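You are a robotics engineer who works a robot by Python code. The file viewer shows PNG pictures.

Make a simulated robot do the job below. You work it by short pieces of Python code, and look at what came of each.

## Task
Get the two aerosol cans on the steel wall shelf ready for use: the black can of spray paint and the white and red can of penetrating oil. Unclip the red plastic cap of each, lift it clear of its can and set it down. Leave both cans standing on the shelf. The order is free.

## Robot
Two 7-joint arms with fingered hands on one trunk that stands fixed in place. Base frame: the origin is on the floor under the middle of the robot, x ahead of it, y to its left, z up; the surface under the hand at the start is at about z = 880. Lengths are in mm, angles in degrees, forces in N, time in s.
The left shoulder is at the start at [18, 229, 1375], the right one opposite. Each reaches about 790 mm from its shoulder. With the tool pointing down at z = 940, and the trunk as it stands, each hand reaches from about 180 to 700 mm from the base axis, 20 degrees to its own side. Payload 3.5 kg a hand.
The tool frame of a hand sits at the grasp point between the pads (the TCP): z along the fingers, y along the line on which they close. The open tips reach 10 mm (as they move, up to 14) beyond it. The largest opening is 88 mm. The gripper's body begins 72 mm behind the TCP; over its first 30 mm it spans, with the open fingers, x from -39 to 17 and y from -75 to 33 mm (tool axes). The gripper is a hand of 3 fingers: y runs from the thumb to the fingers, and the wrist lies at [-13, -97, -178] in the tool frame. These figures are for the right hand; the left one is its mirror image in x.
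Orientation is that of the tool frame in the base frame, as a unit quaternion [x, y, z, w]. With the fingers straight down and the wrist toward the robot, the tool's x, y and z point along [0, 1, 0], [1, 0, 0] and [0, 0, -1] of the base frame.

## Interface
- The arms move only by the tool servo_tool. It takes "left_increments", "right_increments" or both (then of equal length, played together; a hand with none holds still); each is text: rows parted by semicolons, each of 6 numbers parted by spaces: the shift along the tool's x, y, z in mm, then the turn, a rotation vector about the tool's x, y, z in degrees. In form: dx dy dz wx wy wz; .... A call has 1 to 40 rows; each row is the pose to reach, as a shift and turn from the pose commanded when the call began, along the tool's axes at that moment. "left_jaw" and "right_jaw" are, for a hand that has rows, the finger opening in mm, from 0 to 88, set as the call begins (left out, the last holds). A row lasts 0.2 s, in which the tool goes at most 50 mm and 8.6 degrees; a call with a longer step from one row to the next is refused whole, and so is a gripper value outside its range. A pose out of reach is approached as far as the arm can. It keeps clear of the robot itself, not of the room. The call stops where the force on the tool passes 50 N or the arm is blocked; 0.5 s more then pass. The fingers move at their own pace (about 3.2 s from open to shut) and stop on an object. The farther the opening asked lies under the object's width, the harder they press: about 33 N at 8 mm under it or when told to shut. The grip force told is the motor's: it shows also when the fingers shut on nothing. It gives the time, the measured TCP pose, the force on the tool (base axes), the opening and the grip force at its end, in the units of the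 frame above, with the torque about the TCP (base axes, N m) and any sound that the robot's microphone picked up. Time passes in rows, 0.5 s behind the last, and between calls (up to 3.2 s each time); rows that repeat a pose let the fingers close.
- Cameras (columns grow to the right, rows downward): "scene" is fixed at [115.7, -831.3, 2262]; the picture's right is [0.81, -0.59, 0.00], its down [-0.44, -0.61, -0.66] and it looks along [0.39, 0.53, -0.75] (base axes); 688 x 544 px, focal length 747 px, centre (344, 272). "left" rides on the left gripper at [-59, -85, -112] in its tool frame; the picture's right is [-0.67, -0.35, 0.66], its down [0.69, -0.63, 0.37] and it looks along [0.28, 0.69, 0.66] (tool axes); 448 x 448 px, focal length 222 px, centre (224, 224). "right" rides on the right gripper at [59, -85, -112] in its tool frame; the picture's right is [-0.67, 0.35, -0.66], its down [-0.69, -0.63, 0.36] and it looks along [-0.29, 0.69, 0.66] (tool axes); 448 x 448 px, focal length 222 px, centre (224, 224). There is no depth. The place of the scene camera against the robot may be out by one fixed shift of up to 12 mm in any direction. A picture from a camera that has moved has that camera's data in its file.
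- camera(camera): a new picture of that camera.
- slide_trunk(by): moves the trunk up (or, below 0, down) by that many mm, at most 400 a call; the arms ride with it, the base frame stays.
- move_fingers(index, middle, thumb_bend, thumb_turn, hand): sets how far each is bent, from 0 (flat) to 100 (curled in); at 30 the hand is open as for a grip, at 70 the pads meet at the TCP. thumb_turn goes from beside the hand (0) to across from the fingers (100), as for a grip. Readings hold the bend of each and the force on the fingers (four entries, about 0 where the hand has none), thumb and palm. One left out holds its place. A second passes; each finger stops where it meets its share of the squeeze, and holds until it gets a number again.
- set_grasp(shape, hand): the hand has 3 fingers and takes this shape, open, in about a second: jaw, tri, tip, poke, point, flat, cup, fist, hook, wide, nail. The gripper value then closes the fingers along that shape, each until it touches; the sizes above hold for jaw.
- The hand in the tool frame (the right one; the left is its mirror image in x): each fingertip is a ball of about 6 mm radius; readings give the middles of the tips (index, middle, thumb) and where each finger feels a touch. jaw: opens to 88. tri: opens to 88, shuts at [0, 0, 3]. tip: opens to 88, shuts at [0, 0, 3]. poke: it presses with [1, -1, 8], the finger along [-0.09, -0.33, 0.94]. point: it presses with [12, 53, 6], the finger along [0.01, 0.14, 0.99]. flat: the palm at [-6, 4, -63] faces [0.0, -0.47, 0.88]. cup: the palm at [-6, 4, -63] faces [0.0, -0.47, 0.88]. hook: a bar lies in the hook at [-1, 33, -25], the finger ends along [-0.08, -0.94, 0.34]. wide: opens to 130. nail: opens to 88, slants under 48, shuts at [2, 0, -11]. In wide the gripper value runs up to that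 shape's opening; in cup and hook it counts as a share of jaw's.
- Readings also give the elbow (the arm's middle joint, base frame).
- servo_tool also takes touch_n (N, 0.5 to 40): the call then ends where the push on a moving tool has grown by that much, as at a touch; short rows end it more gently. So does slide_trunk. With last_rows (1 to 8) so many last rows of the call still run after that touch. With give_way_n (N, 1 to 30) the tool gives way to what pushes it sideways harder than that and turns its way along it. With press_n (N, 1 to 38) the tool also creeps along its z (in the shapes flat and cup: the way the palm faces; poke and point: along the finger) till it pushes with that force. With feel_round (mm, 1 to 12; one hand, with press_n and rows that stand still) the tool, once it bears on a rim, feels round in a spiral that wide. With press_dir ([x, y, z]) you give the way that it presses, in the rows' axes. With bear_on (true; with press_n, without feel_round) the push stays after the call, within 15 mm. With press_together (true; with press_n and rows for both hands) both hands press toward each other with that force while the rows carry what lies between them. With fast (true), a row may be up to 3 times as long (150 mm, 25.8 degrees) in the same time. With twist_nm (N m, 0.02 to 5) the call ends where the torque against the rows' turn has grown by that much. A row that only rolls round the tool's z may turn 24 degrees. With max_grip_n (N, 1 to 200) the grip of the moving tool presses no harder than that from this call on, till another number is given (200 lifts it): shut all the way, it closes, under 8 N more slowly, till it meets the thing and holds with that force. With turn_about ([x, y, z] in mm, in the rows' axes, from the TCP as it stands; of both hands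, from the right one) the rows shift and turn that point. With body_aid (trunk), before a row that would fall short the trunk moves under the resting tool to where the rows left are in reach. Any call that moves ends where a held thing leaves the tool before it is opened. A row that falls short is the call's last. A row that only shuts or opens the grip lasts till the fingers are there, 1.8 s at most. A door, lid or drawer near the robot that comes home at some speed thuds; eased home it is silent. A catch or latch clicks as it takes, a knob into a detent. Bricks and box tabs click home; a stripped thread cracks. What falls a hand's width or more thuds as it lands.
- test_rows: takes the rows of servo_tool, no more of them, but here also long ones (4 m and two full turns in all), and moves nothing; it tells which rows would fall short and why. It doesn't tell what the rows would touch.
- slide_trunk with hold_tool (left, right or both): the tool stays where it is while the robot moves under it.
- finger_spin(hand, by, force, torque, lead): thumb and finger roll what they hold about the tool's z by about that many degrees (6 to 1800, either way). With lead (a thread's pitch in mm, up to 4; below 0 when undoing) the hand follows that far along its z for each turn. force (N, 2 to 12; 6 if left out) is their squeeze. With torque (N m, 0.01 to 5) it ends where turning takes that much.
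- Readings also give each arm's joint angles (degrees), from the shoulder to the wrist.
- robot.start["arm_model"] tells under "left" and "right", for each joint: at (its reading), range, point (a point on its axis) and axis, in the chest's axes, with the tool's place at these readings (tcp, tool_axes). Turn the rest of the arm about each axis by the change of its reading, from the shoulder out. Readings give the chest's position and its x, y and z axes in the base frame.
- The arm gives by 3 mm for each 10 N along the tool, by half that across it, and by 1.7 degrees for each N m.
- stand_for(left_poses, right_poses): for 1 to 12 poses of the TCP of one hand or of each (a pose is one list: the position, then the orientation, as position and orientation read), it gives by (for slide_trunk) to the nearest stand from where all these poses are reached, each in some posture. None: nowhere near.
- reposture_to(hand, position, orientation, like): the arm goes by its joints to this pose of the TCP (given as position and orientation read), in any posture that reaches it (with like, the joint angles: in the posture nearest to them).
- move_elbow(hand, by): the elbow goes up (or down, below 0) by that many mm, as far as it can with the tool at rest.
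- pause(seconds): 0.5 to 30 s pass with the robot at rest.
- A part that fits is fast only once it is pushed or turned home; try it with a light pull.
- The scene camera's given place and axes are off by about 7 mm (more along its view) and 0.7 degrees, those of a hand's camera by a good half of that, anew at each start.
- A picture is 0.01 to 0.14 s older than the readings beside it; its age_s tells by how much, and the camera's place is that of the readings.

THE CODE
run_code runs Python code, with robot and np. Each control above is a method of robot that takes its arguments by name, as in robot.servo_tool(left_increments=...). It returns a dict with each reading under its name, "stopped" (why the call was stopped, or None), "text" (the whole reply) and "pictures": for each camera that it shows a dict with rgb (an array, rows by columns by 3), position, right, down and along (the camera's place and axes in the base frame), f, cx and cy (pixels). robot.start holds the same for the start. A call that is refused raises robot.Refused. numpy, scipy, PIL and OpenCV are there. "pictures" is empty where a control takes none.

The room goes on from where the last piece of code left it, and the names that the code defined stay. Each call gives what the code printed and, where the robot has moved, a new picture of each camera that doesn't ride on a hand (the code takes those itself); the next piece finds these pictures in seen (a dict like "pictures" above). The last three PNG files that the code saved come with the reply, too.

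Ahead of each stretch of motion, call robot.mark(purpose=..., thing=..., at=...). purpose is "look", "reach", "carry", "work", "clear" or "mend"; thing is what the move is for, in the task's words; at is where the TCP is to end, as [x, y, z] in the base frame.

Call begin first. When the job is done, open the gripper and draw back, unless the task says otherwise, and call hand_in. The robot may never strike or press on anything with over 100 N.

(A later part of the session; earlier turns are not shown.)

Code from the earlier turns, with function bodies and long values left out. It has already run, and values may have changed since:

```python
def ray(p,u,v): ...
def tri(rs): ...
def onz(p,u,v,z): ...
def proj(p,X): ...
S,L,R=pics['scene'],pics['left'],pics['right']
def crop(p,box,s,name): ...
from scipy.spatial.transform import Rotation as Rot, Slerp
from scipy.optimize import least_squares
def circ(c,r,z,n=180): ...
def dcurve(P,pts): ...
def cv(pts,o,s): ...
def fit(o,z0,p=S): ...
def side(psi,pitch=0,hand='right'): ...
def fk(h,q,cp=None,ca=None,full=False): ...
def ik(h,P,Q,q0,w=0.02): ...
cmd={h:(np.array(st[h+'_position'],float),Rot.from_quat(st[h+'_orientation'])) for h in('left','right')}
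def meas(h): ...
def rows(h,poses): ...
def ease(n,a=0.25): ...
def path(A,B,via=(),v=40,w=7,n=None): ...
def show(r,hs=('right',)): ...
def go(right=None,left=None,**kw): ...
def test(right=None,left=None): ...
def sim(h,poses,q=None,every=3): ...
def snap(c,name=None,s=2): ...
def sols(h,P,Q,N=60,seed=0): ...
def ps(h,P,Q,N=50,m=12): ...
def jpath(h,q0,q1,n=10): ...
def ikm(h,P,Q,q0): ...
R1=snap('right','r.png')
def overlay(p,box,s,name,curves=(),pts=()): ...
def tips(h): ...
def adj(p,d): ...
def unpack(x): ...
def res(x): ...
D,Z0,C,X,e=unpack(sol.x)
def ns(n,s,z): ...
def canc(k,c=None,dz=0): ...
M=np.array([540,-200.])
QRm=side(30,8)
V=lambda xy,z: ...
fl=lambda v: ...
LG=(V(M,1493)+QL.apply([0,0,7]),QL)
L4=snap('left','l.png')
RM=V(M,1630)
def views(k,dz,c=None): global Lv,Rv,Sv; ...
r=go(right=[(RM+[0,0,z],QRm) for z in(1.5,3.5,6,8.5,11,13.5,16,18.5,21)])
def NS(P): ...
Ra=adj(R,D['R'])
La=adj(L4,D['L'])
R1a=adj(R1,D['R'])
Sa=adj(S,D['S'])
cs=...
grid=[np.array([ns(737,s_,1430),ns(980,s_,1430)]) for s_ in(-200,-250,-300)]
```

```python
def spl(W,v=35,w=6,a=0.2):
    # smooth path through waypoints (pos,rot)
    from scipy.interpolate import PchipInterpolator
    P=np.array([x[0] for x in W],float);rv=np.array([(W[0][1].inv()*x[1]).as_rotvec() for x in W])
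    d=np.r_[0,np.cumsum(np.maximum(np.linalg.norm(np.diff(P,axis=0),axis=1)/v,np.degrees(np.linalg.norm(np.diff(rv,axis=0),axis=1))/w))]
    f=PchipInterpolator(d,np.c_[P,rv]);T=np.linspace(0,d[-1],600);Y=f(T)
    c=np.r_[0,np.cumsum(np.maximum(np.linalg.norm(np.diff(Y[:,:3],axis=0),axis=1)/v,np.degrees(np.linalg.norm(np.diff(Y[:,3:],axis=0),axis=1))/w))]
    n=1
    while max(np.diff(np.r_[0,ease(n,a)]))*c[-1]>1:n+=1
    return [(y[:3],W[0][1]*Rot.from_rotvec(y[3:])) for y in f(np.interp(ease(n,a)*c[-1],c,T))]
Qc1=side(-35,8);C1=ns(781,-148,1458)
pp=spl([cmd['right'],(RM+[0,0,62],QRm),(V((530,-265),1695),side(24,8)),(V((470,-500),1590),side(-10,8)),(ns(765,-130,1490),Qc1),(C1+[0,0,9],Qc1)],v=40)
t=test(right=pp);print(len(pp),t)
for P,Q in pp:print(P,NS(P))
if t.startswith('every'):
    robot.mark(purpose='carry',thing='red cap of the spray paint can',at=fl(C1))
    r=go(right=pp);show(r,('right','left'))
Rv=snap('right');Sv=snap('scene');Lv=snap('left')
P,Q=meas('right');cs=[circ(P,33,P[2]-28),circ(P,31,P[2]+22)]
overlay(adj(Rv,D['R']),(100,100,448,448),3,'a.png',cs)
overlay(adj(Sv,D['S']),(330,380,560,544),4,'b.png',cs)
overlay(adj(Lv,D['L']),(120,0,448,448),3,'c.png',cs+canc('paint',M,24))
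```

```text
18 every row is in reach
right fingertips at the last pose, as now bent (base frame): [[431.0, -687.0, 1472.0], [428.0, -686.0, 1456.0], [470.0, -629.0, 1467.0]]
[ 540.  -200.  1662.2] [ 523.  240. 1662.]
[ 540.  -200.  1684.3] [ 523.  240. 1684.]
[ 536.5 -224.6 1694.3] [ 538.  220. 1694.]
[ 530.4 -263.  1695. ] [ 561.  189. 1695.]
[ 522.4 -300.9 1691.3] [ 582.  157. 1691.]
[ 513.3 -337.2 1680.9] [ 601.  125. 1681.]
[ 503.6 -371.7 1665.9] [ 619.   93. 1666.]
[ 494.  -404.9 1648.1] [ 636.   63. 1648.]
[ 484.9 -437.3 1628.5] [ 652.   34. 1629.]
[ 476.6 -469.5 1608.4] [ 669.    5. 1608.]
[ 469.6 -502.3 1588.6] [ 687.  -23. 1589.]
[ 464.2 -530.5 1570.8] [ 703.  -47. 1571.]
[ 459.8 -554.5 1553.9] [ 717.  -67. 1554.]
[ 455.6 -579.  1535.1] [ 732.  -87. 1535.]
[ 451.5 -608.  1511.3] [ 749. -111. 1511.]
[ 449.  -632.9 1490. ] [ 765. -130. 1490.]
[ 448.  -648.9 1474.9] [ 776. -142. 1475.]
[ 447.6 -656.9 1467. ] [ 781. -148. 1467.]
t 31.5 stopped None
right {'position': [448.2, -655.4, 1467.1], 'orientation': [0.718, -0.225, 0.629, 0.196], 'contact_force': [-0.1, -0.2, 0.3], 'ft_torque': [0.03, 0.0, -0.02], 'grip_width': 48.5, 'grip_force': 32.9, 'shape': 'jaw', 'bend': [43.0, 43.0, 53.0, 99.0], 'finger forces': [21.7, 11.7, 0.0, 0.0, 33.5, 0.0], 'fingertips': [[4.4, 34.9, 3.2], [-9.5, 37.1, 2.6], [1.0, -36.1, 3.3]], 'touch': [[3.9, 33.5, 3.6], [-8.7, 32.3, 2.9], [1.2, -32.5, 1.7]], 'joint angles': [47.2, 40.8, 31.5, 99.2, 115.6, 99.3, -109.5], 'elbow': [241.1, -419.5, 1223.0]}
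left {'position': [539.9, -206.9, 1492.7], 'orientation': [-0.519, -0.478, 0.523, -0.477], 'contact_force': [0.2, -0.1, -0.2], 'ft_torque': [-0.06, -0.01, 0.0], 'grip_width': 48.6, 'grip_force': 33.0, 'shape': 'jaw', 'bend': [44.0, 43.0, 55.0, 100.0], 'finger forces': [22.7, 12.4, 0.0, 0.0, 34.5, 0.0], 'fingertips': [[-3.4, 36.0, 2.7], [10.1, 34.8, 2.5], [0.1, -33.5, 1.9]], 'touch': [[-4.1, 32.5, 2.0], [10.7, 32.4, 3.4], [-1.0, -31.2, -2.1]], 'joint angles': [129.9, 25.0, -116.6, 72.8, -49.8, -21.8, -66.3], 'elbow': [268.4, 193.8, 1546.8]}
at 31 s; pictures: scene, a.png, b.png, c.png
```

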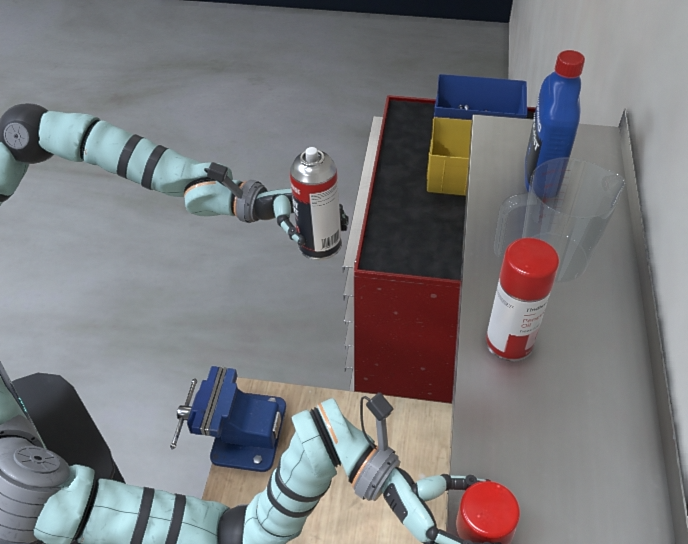

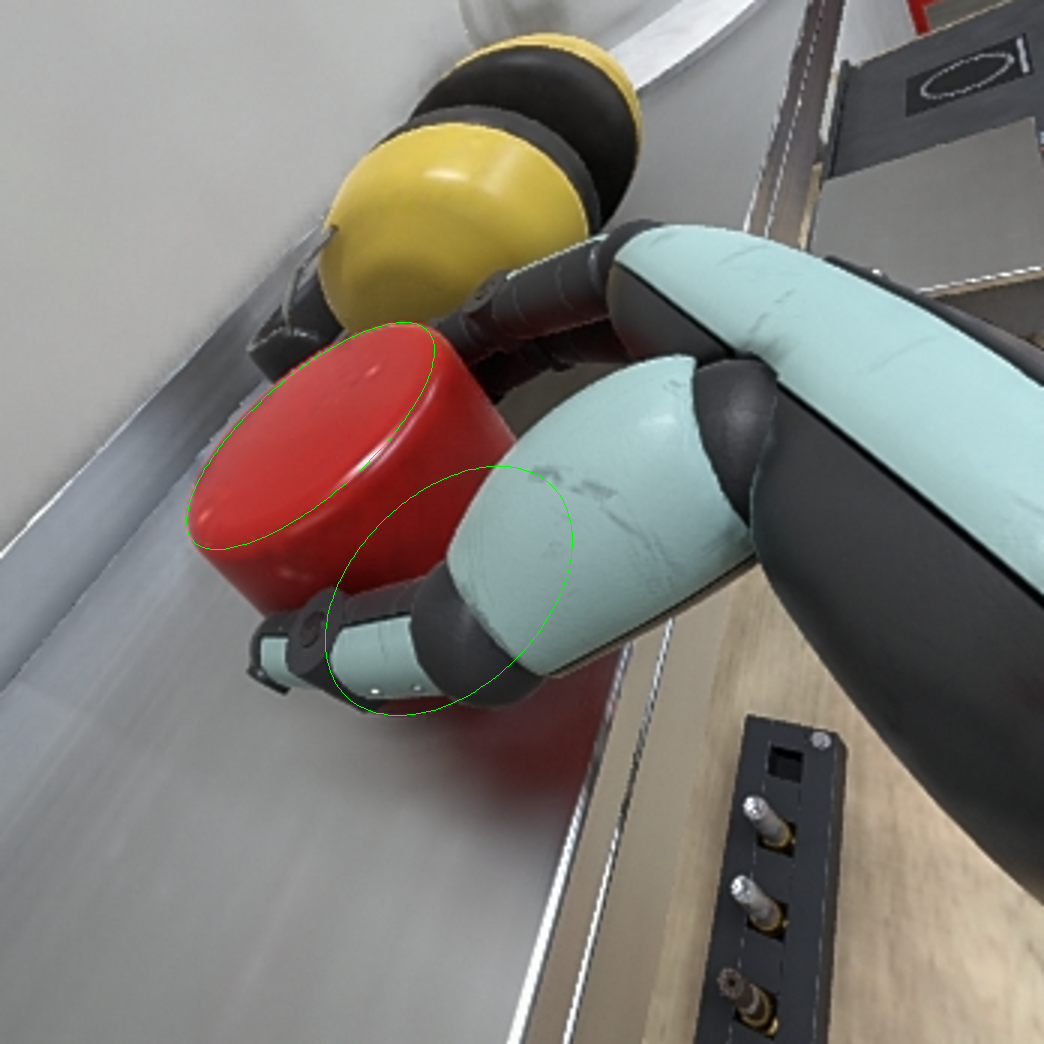

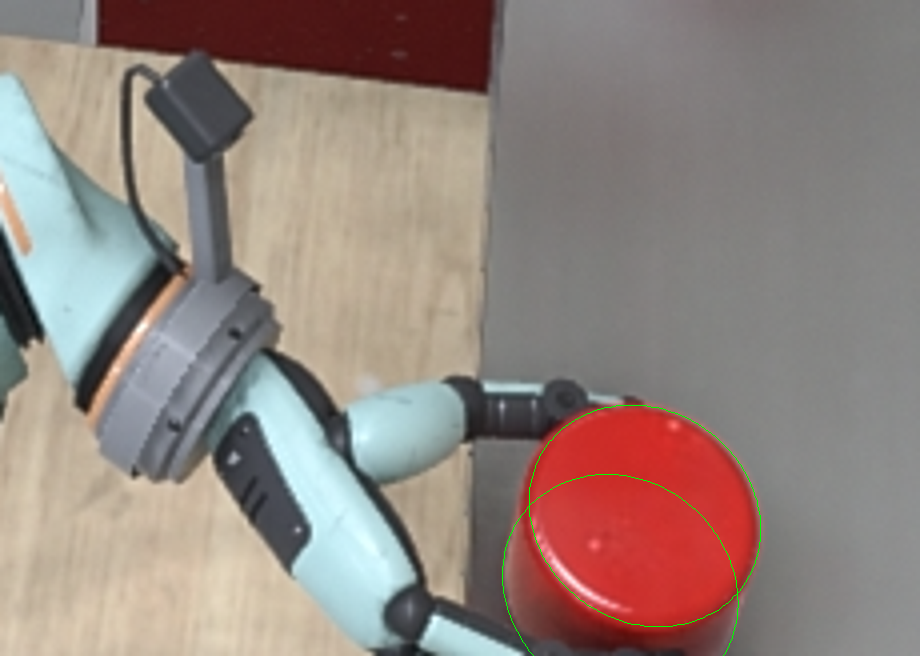

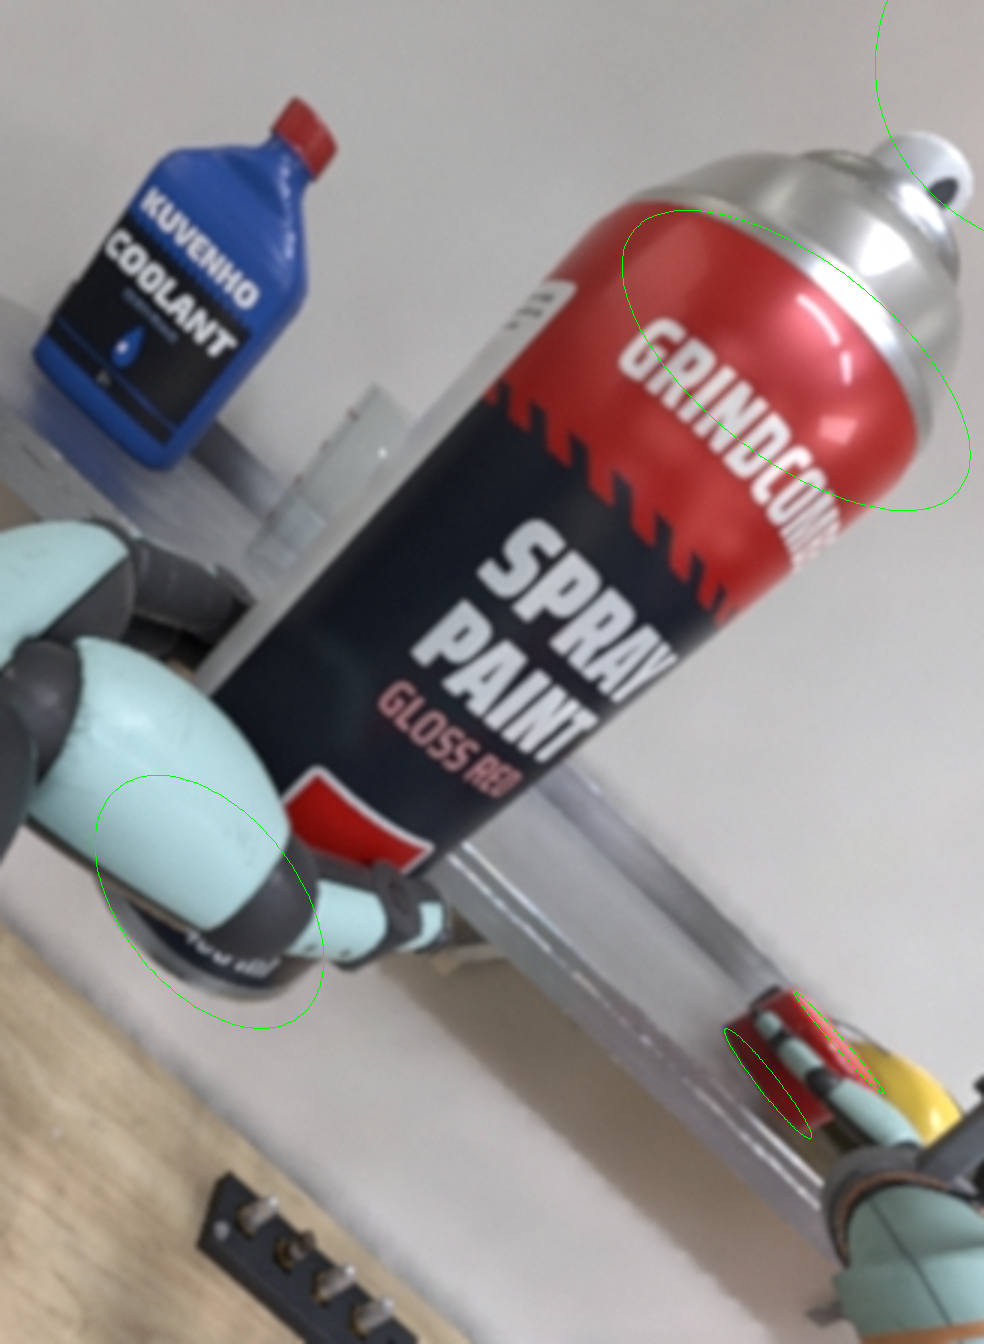

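```python
r=go(right=[(C1+[0,0,z],Qc1) for z in(6,3.5,2,0.5,-1,-2.5,-4,-5.5)],touch_n=2.5);show(r)
if r['stopped']:
    robot.mark(purpose='clear',thing='red cap of the spray paint can',at=fl(cmd['right'][0]-Qc1.apply([0,0,60])))
    r=go(right=[cmd['right']],right_jaw=86);show(r)
Rv=snap('right');Sv=snap('scene');Lv=snap('left')
overlay(adj(Rv,D['R']),(100,100,448,448),3,'a.png')
overlay(adj(Sv,D['S']),(260,135,370,270),8,'b.png')
overlay(adj(Lv,D['L']),(120,20,448,360),4,'c.png')
```

```text
t 33.4 stopped stopped in row 7 (right hand): the force on the tool changed by as much as was asked; the commanded pose now lies on the row's line, as far along as the tool got
right {'position': [446.3, -656.2, 1457.9], 'orientation': [0.718, -0.226, 0.628, 0.195], 'contact_force': [0.2, -0.2, -0.3], 'ft_torque': [0.03, 0.0, 0.01], 'grip_width': 48.5, 'grip_force': 33.0, 'shape': 'jaw', 'bend': [43.0, 43.0, 53.0, 99.0], 'finger forces': [21.2, 12.3, 0.0, 0.0, 33.5, 0.1], 'fingertips': [[4.4, 34.9, 3.2], [-9.5, 37.1, 2.6], [0.1, -34.6, 3.4]], 'touch': [[3.5, 33.1, 3.3], [-9.1, 33.3, 2.4], [-0.4, -31.4, 2.3]], 'joint angles': [45.7, 40.1, 31.9, 100.0, 115.9, 98.8, -108.8], 'elbow': [236.7, -414.3, 1216.0]}
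t 35.4 stopped None
right {'position': [447.9, -657.5, 1457.8], 'orientation': [0.718, -0.226, 0.628, 0.195], 'contact_force': [-0.6, 0.0, -0.6], 'mean force': [0.26, 0.04, 0.05], 'ft_torque': [0.0, -0.01, -0.03], 'grip_width': 83.6, 'grip_force': 0.0, 'shape': 'jaw', 'bend': [33.0, 30.0, 10.0, 97.0], 'finger forces': [0.0, 0.0, 0.1, 0.0, 0.0, 0.0], 'fingertips': [[5.1, 47.4, 3.0], [-9.7, 48.9, 2.8], [-0.5, -49.1, 0.4]], 'joint angles': [45.8, 40.2, 31.9, 100.0, 115.9, 98.8, -108.9], 'elbow': [236.7, -414.3, 1216.0]}
at 35 s; pictures: scene, a.png, b.png, c.png
```

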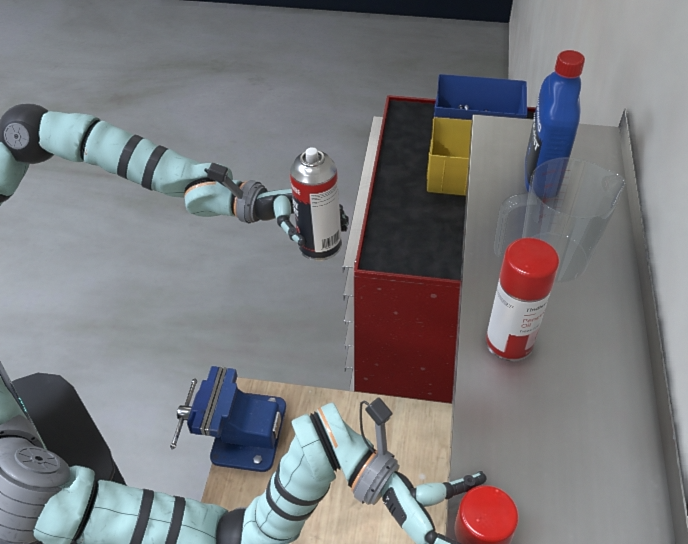

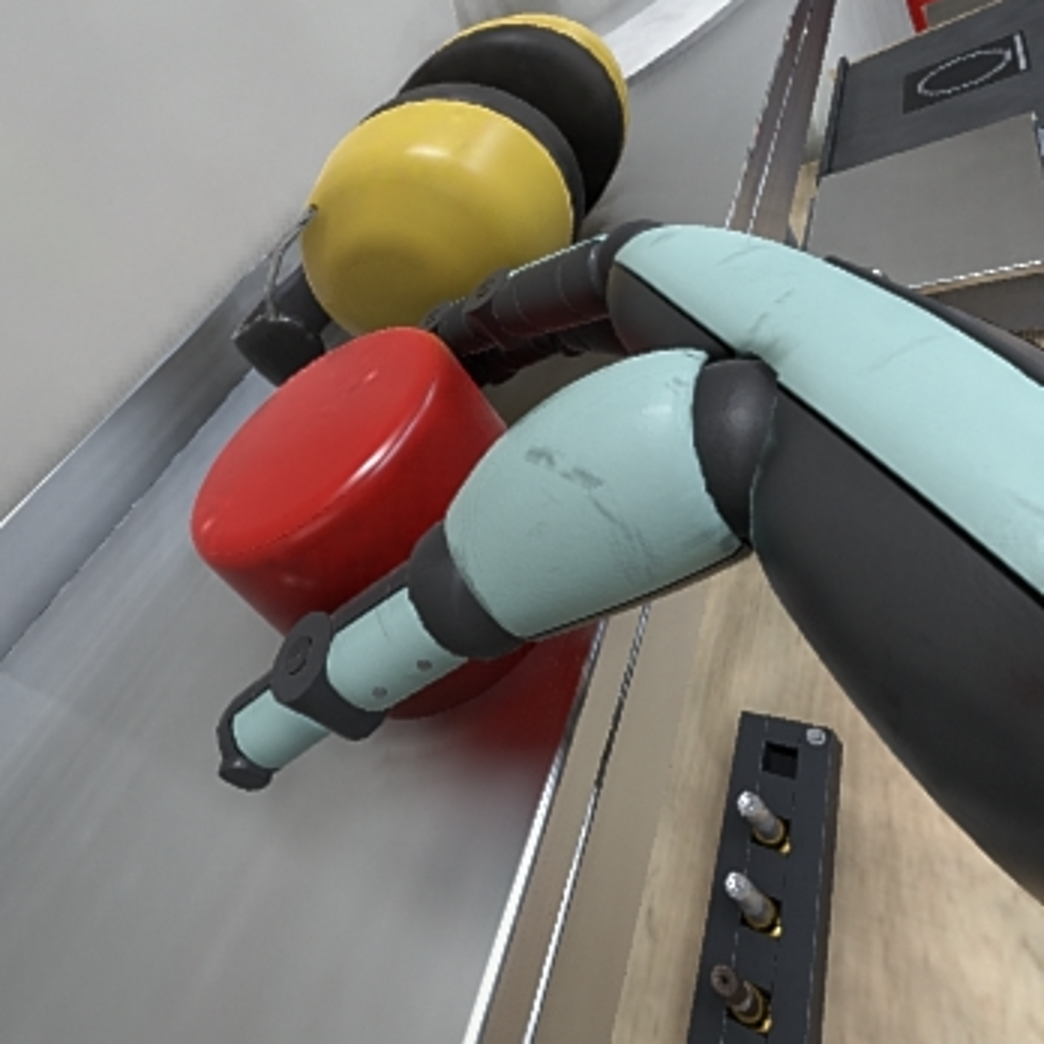

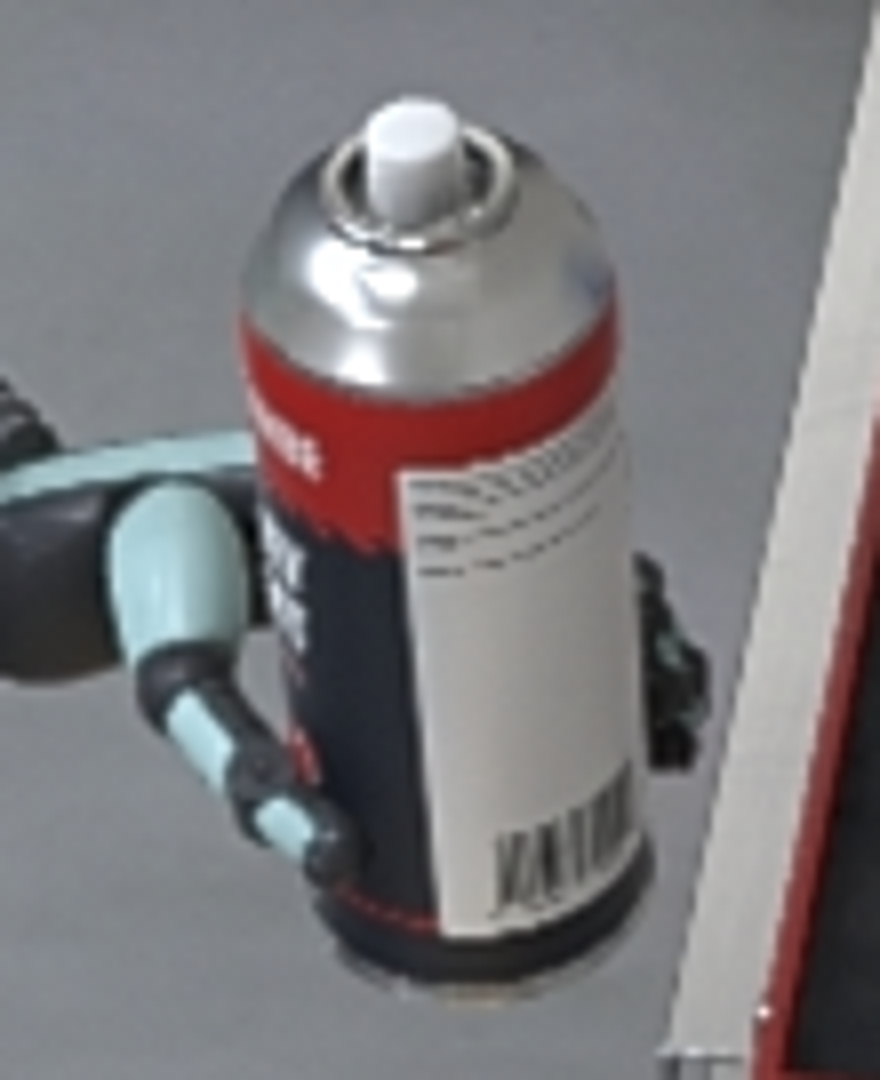

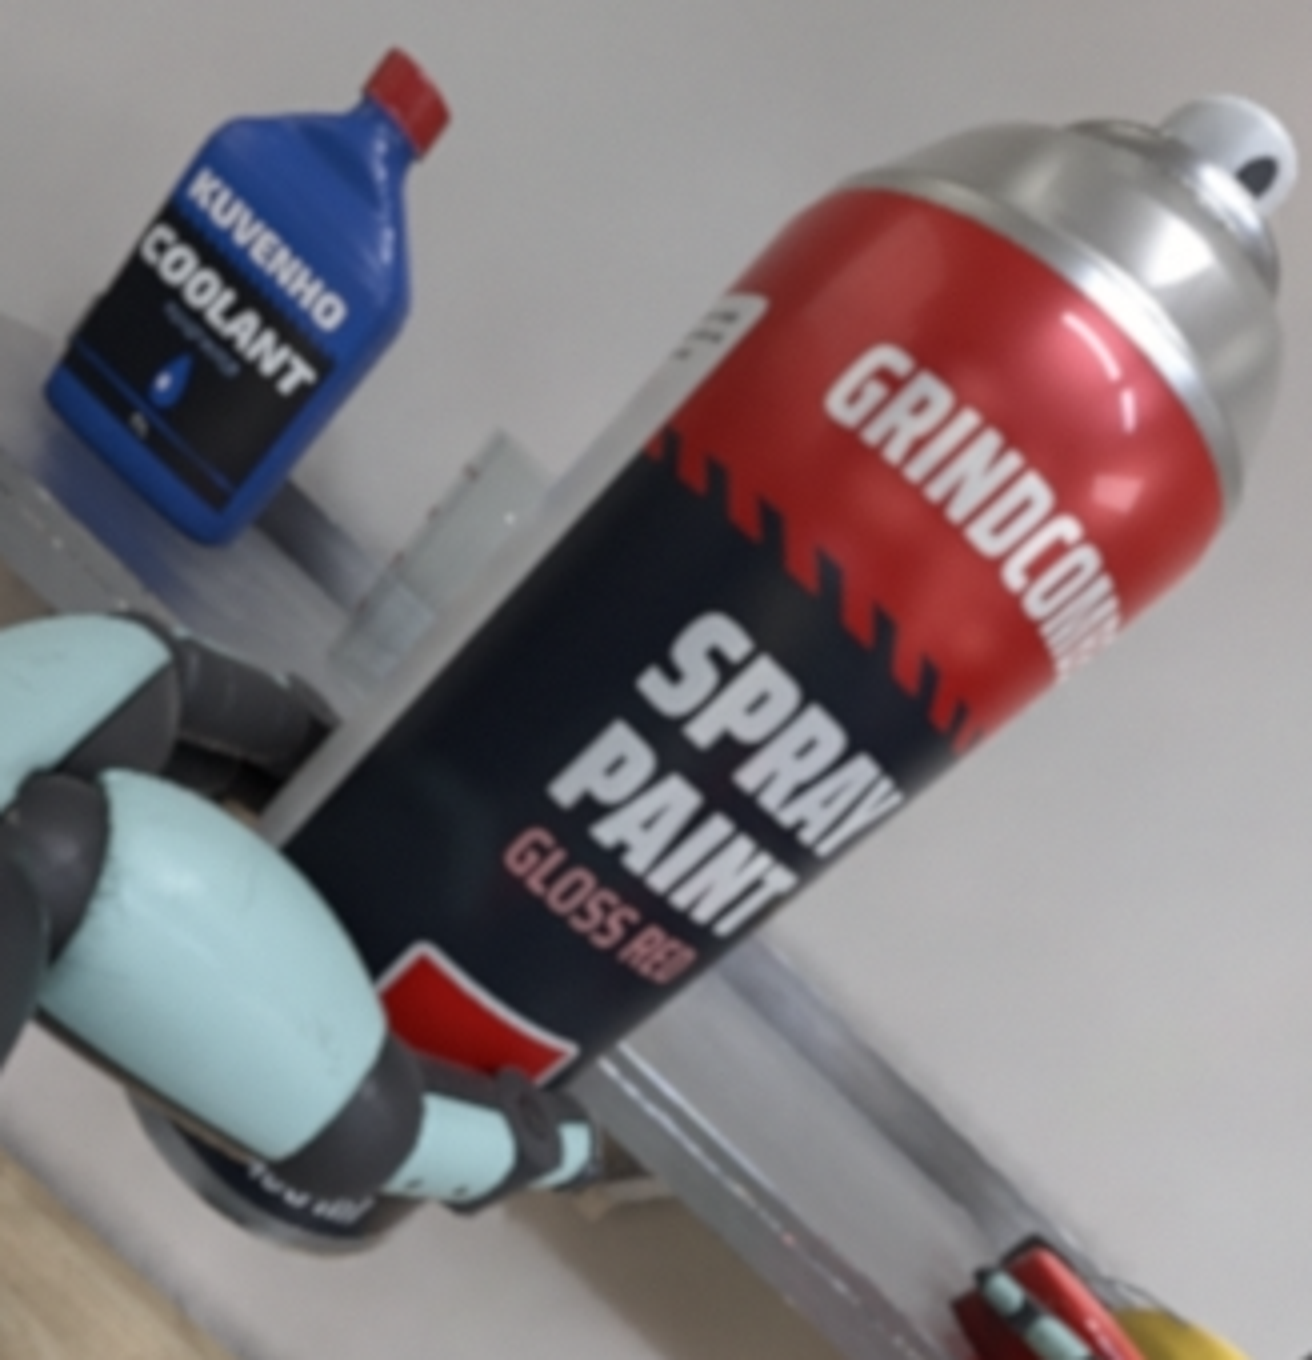

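```python
def tcirc(x,r,h):
    return x[:3]+Rot.from_rotvec(np.radians([x[3],x[4],0])).apply(circ((0,0),r,h))
def fitcan(ob,H,x0):
    def res(x):
        o=[]
        for p,seam,base in ob:
            if seam is not None:o.append(dcurve(proj(p,tcirc(x,33,x[5])),seam))
            if base is not None:o.append(dcurve(proj(p,tcirc(x,32.5,0.7)),base))
        o.append([(x[5]-H)/2]);return np.concatenate(o)
    s=least_squares(res,x0);print(s.x,np.abs(s.fun).max());return s.x
xc=fitcan([(adj(Sv,D['S']),cv([(243,315),(280,362),(350,395),(420,402),(500,390),(570,355),(615,300)],(260,135),8),cv([(318,915),(350,972),(410,1000),(480,1007),(560,990),(625,940),(652,880)],(260,135),8)),
 (adj(Lv,D['L']),cv([(845,186),(920,195),(1020,245),(1120,325),(1190,415),(1225,500)],(120,20),4),cv([(130,1100),(175,1175),(240,1225),(320,1255),(385,1240)],(120,20),4))],145,np.array([540,-198,1455,0,0,145.]))
T=Rot.from_rotvec(np.radians([xc[3],xc[4],0]));Qg=T*side(30,6);Gc=xc[:3]+T.apply([0,0,112]);G2=Gc+Qg.apply([0,0,4])
P0=cmd['right'][0]
pp=spl([cmd['right'],(P0-Qc1.apply([0,0,55])+[0,0,4],Qc1),(V((400,-540),1500),side(-22,8)),(V((425,-340),1560),side(15,6)),(G2-Qg.apply([0,0,72]),Qg)],v=42,w=7)
ap=path(pp[-1],(G2,Qg),v=20)
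print(len(pp),test(right=pp+ap),G2);sim('right',pp+ap,every=1)
for P,Q in pp+ap:
    t=P+Q.apply([[0,50,3],[0,-50,1]]);print(np.linalg.norm(t[:,:2]-Gc[:2],axis=1)-39,np.linalg.norm(t[:,:2]-C1[:2],axis=1)-39)
```

```text
[ 542.9 -199.1 1450.8   -2.6   -0.3  144. ] 2.7491749904043266
14 every row is in reach
right fingertips at the last pose, as now bent (base frame): [[575.0, -232.0, 1569.0], [574.0, -234.0, 1554.0], [524.0, -148.0, 1560.0]] [ 545.8 -192.1 1562.1]
0 [ 434. -651. 1460.] [  45.   40.   33.  102.  115.  101. -111.] 0.0 elb [ 234. -416. 1212.]
1 [ 409. -637. 1465.] [  44.   39.   34.  109.  113.  106. -117.] 0.0 elb [ 231. -415. 1207.]
2 [ 401. -600. 1479.] [  46.   37.   32.  115.  108.  114. -126.] 0.0 elb [ 243. -404. 1211.]
3 [ 400. -562. 1492.] [  49.   36.   31.  121.  108.  122. -135.] 0.0 elb [ 254. -395. 1219.]
4 [ 400. -523. 1506.] [  53.   35.   29.  125.  107.  131. -144.] 0.0 elb [ 267. -385. 1231.]
5 [ 402. -486. 1519.] [  57.   34.   28.  128.  104.  140. -152.] 0.0 elb [ 280. -374. 1245.]
6 [ 406. -450. 1531.] [  61.   33.   27.  130.  101.  148. -160.] 0.0 elb [ 291. -362. 1260.]
7 [ 411. -415. 1543.] [  64.   31.   25.  131.   98.  156. -167.] 0.0 elb [ 302. -348. 1274.]
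8 [ 417. -378. 1553.] [  67.   30.   23.  131.   97.  163. -171.] 0.9 elb [ 309. -337. 1285.]
9 [ 425. -338. 1560.] [  70.   25.   22.  131.   99.  163. -171.] 3.1 elb [ 318. -311. 1291.]
10 [ 440. -299. 1565.] [  72.   22.   19.  129.  100.  163. -170.] 0.0 elb [ 324. -291. 1297.]
11 [ 460. -263. 1569.] [  74.   16.   18.  126.  108.  151. -161.] 0.0 elb [ 328. -253. 1296.]
12 [ 476. -239. 1571.] [  75.   11.   18.  123.  113.  143. -157.] 0.0 elb [ 328. -231. 1294.]
13 [ 484. -227. 1571.] [  75.   10.   18.  122.  116.  140. -155.] 0.0 elb [ 328. -221. 1293.]
14 [ 492. -223. 1570.] [  75.    8.   18.  121.  117.  136. -152.] 0.0 elb [ 327. -214. 1291.]
15 [ 507. -214. 1568.] [  75.    6.   17.  118.  119.  130. -148.] 0.0 elb [ 325. -204. 1287.]
16 [ 522. -205. 1566.] [  75.    4.   17.  115.  121.  125. -144.] 0.0 elb [ 323. -195. 1284.]
17 [ 537. -197. 1563.] [  75.    3.   17.  112.  123.  119. -141.] 0.0 elb [ 322. -187. 1282.]
18 [ 546. -192. 1562.] [  75.    2.   17.  111.  124.  117. -139.] 0.0 elb [ 321. -183. 1281.]
[478.7 385.1] [15.5  9.8]
[472.3 376.9] [29.5 21.7]
[440.7 343.1] [33.5 60.9]
[405.6 305.8] [ 43.6 102.6]
[369.1 269.5] [ 66.1 144.3]
[332.6 235.8] [ 93.9 183.7]
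[296.9 205.5] [123.6 220. ]
[260.1 177. ] [155.8 255.4]
[220.5 149.1] [191.9 291.7]
[177.1 121.5] [232.8 330.2]
[132.4  93.7] [273.6 366.7]
[87.4 66.3] [313.3 400.6]
[56.9 50.4] [340.6 423.4]
[42.4 44.4] [353.8 434.3]
[35.1 36.9] [360.  439.3]
[23.3 24.8] [371.4 448.8]
[14.7 15.7] [383.3 458.8]
[11.  11.2] [395.5 469.1]
[11.5 11.2] [402.4 475. ]
at 35 s; pictures: scene
```

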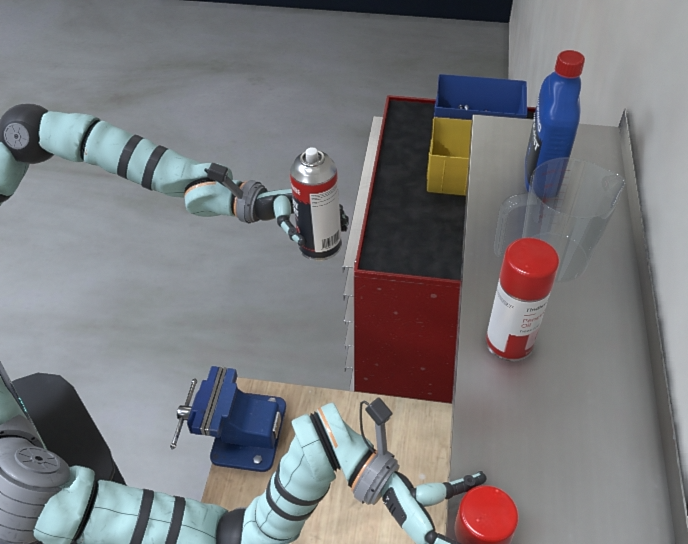

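```python
pp=spl([cmd['right'],(P0-Qc1.apply([0,0,45])+[0,0,10],Qc1),(V((415,-590),1520),side(-28,7)),(V((480,-380),1560),side(10,6)),(G2-Qg.apply([0,0,65]),Qg)],v=42,w=7)
t=test(right=pp);print(len(pp),t);sim('right',pp,every=2)
ok=True
for P,Q in pp:
    tt=P+Q.apply([[0,50,3],[0,-50,1]]);a=np.linalg.norm(tt[:,:2]-Gc[:2],axis=1)-39;b=np.linalg.norm(tt[:,:2]-C1[:2],axis=1)-39
    ok&=a.min()>20 and b.min()>6
print(ok)
if ok and t.startswith('every'):
    robot.mark(purpose='reach',thing='black can of spray paint',at=fl(G2))
    r=go(right=pp,right_jaw=88);show(r,('right','left'))
def views2(x,extra=()):
    global Rv,Sv,Lv
    Rv=snap('right');Sv=snap('scene');Lv=snap('left')
    cc=[tcirc(x,33,x[5]),tcirc(x,32.5,0.7)]+list(extra);tp=list(tips('left'))+list(tips('right'))
    overlay(adj(Rv,D['R']),(80,170,380,448),4,'a.png',cc,tp)
    overlay(adj(Sv,D['S']),(180,100,430,320),4,'b.png',cc,tp)
    overlay(adj(Lv,D['L']),(120,0,448,380),3,'c.png',cc,tp)
views2(xc)
```

```text
14 every row is in reach
right fingertips at the last pose, as now bent (base frame): [[519.0, -264.0, 1577.0], [518.0, -266.0, 1562.0], [468.0, -180.0, 1568.0]]
0 [ 434. -651. 1460.] [  45.   40.   33.  102.  115.  101. -111.] 0.0 elb [ 234. -415. 1212.]
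2 [ 412. -610. 1501.] [  50.   40.   31.  110.  111.  112. -124.] 0.0 elb [ 250. -410. 1232.]
4 [ 429. -541. 1536.] [  57.   39.   28.  115.  114.  123. -135.] 0.0 elb [ 271. -396. 1258.]
6 [ 457. -468. 1550.] [  61.   36.   24.  118.  118.  130. -139.] 0.0 elb [ 288. -375. 1271.]
8 [ 479. -390. 1559.] [  65.   32.   20.  119.  123.  134. -141.] 0.0 elb [ 303. -349. 1280.]
10 [ 487. -307. 1566.] [  69.   28.   15.  121.  125.  139. -141.] 0.0 elb [ 315. -321. 1289.]
12 [ 490. -238. 1570.] [  72.   23.   10.  121.  127.  140. -140.] 0.0 elb [ 324. -291. 1295.]
13 [ 490. -224. 1570.] [  72.   22.    9.  121.  127.  140. -140.] 0.0 elb [ 325. -284. 1296.]
True
t 38.8 stopped None
right {'position': [491.6, -224.4, 1570.8], 'orientation': [0.72, 0.203, 0.644, -0.158], 'contact_force': [0.3, 0.0, -0.3], 'ft_torque': [-0.01, 0.02, 0.0], 'grip_width': 87.6, 'grip_force': 0.1, 'shape': 'jaw', 'bend': [30.0, 30.0, 29.0, 97.0], 'finger forces': [0.1, 0.0, 0.0, 0.1, 0.0, 0.1], 'fingertips': [[4.7, 49.0, 2.3], [-9.7, 48.9, 2.8], [-0.3, -51.1, 1.9]], 'joint angles': [73.0, 22.4, 8.6, 120.6, 125.9, 141.2, -140.0], 'elbow': [323.4, -283.7, 1297.7]}
left {'position': [539.0, -207.2, 1491.1], 'orientation': [-0.52, -0.478, 0.523, -0.477], 'contact_force': [-0.4, 0.4, 0.0], 'ft_torque': [-0.04, 0.02, 0.01], 'grip_width': 48.6, 'grip_force': 33.3, 'shape': 'jaw', 'bend': [44.0, 43.0, 55.0, 100.0], 'finger forces': [22.7, 12.4, 0.0, 0.0, 34.4, 0.0], 'fingertips': [[-3.4, 36.0, 2.7], [10.1, 34.8, 2.5], [0.1, -33.5, 1.9]], 'touch': [[-3.5, 32.4, 1.1], [10.3, 32.5, 3.3], [-0.1, -31.2, -1.7]], 'joint angles': [130.0, 24.7, -116.7, 72.6, -49.5, -21.8, -66.4], 'elbow': [266.6, 191.7, 1546.3]}
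at 39 s; pictures: scene, a.png, b.png, c.png
```

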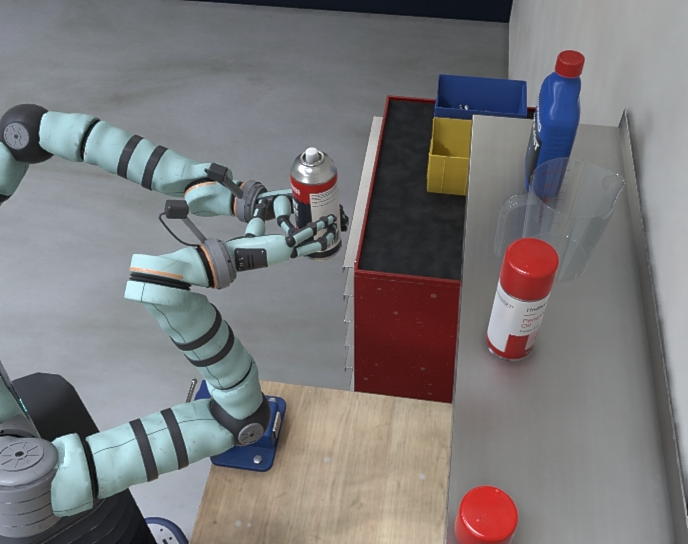

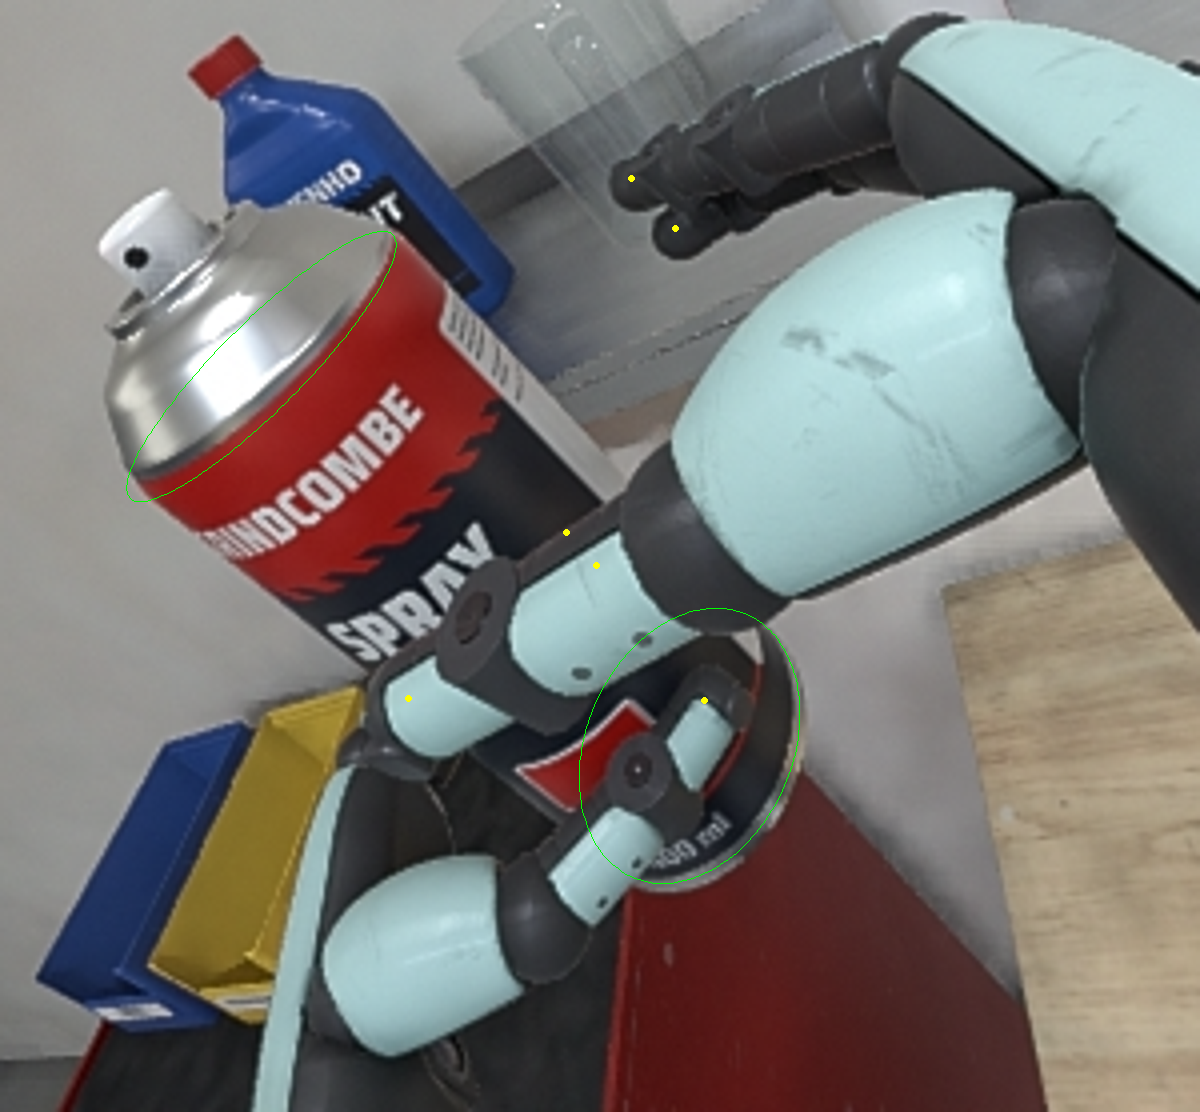

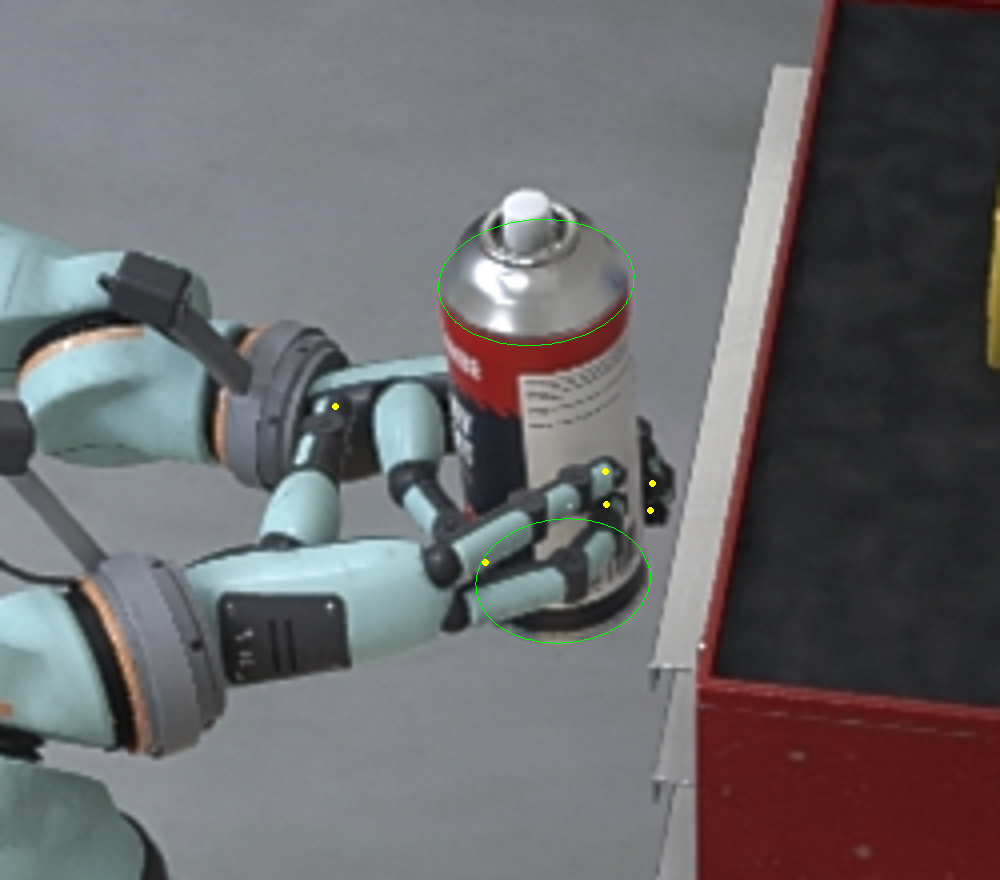

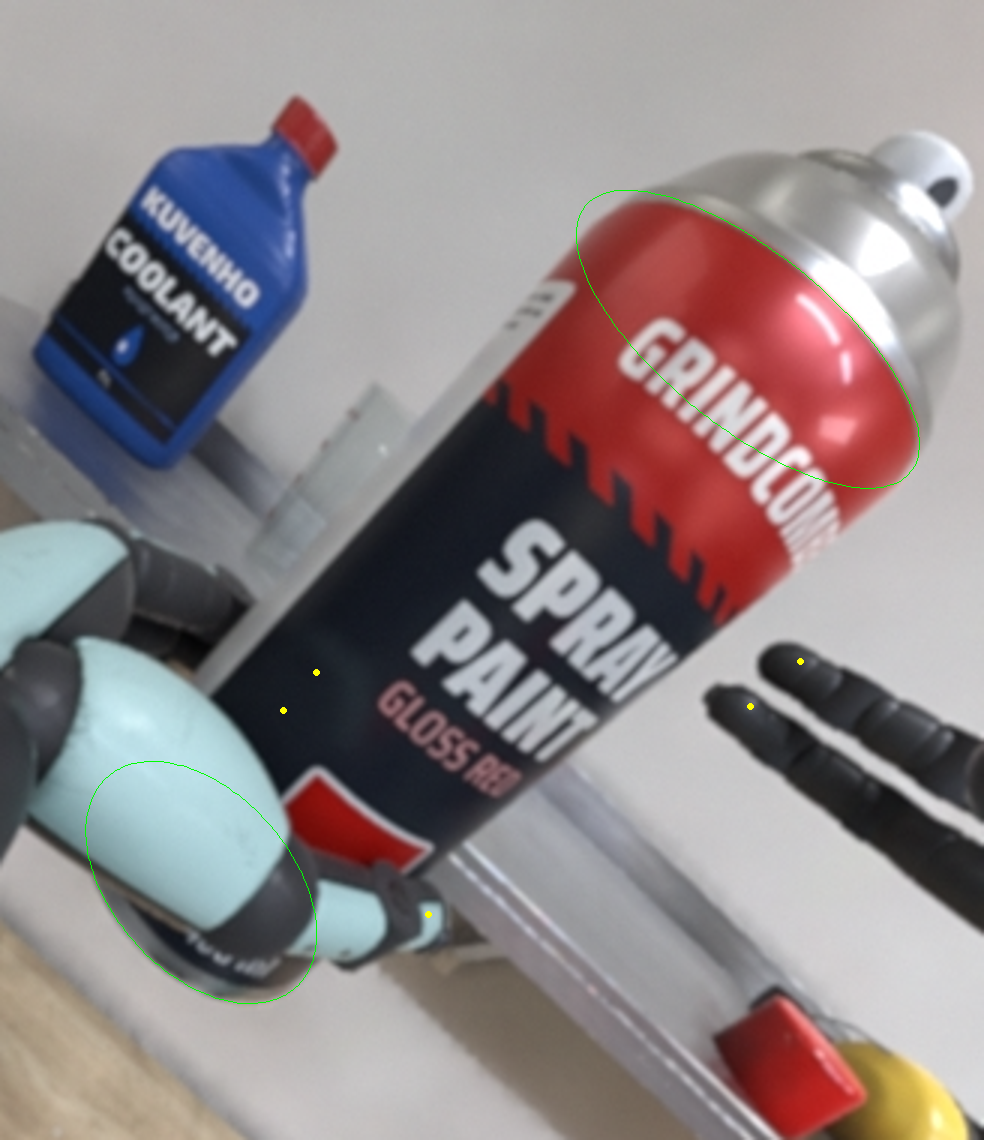

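```python
xc=fitcan([(adj(Sv,D['S']),cv([(243,315),(280,362),(350,395),(420,402),(500,390),(570,355),(615,300)],(260,135),8),cv([(318,915),(350,972),(410,1000),(480,1007),(560,990),(625,940),(652,880)],(260,135),8)),
 (adj(Rv,D['R']),cv([(132,478),(170,480),(215,452),(280,398),(340,335),(380,280),(395,240)],(80,170),4),cv([(790,665),(806,725),(795,785),(760,845),(715,882),(665,893)],(80,170),4))],145,xc)
T=Rot.from_rotvec(np.radians([xc[3],xc[4],0]));Qg=T*side(30,6);Gc=xc[:3]+T.apply([0,0,113]);G2n=Gc+Qg.apply([0,0,4]);print(G2n,G2)
if np.linalg.norm(G2n-G2)<6:
    G2=G2n
    r=go(right=path(cmd['right'],(G2,Qg),v=20));show(r)
    if not r['stopped'] and max(r['right_finger forces'])<2:
        r=go(right=[cmd['right']]*2,right_jaw=0);show(r,('right','left'))
views2(xc)
```

```text
[ 541.2 -198.3 1449.8   -2.2    0.6  145.6] 1.9345110072656877
[ 545.7 -191.9 1562.2] [ 545.8 -192.1 1562.1]
t 40.7 stopped None
right {'position': [547.6, -192.1, 1561.8], 'orientation': [0.725, 0.203, 0.638, -0.161], 'contact_force': [-0.2, 0.1, -0.4], 'ft_torque': [0.0, 0.02, 0.01], 'grip_width': 87.6, 'grip_force': 0.0, 'shape': 'jaw', 'bend': [30.0, 30.0, 29.0, 97.0], 'finger forces': [0.1, 0.1, 0.1, 0.0, 0.0, 0.0], 'fingertips': [[4.7, 49.0, 2.3], [-9.7, 48.9, 2.8], [-0.3, -51.1, 1.9]], 'joint angles': [73.7, 13.0, 8.3, 110.2, 128.9, 123.1, -131.0], 'elbow': [327.2, -236.5, 1289.7]}
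t 42.7 stopped None
right {'position': [548.9, -192.5, 1562.3], 'orientation': [0.725, 0.203, 0.637, -0.162], 'contact_force': [1.1, 2.4, 0.3], 'mean force': [-0.07, 0.32, 0.21], 'ft_torque': [0.09, 0.02, 0.01], 'grip_width': 48.5, 'grip_force': 32.2, 'shape': 'jaw', 'bend': [45.0, 45.0, 54.0, 99.0], 'finger forces': [23.4, 11.1, 0.1, 0.1, 35.8, 0.0], 'fingertips': [[5.4, 33.3, 3.0], [-9.7, 34.2, 2.9], [1.1, -33.1, 1.4]], 'touch': [[4.5, 31.7, -0.7], [-8.9, 31.6, 1.4], [0.8, -30.7, -4.4]], 'joint angles': [73.8, 12.9, 8.4, 110.0, 129.1, 122.8, -130.8], 'elbow': [327.2, -236.5, 1289.7]}
left {'position': [539.5, -207.3, 1490.9], 'orientation': [-0.521, -0.478, 0.523, -0.476], 'contact_force': [-1.1, -1.6, 1.2], 'mean force': [-0.08, -0.24, -0.26], 'ft_torque': [-0.03, -0.05, 0.0], 'grip_width': 48.6, 'grip_force': 32.4, 'shape': 'jaw', 'bend': [44.0, 43.0, 55.0, 100.0], 'finger forces': [22.6, 12.4, 0.0, 0.1, 34.5, 0.0], 'fingertips': [[-3.4, 36.0, 2.7], [10.1, 34.8, 2.5], [0.5, -33.6, 2.1]], 'touch': [[-4.0, 32.2, 0.7], [10.9, 31.7, 3.4], [1.1, -30.8, -1.9]], 'joint angles': [129.9, 24.7, -116.6, 72.6, -49.8, -21.7, -66.3], 'elbow': [266.6, 191.7, 1546.3]}
at 43 s; pictures: scene, a.png, b.png, c.png
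```

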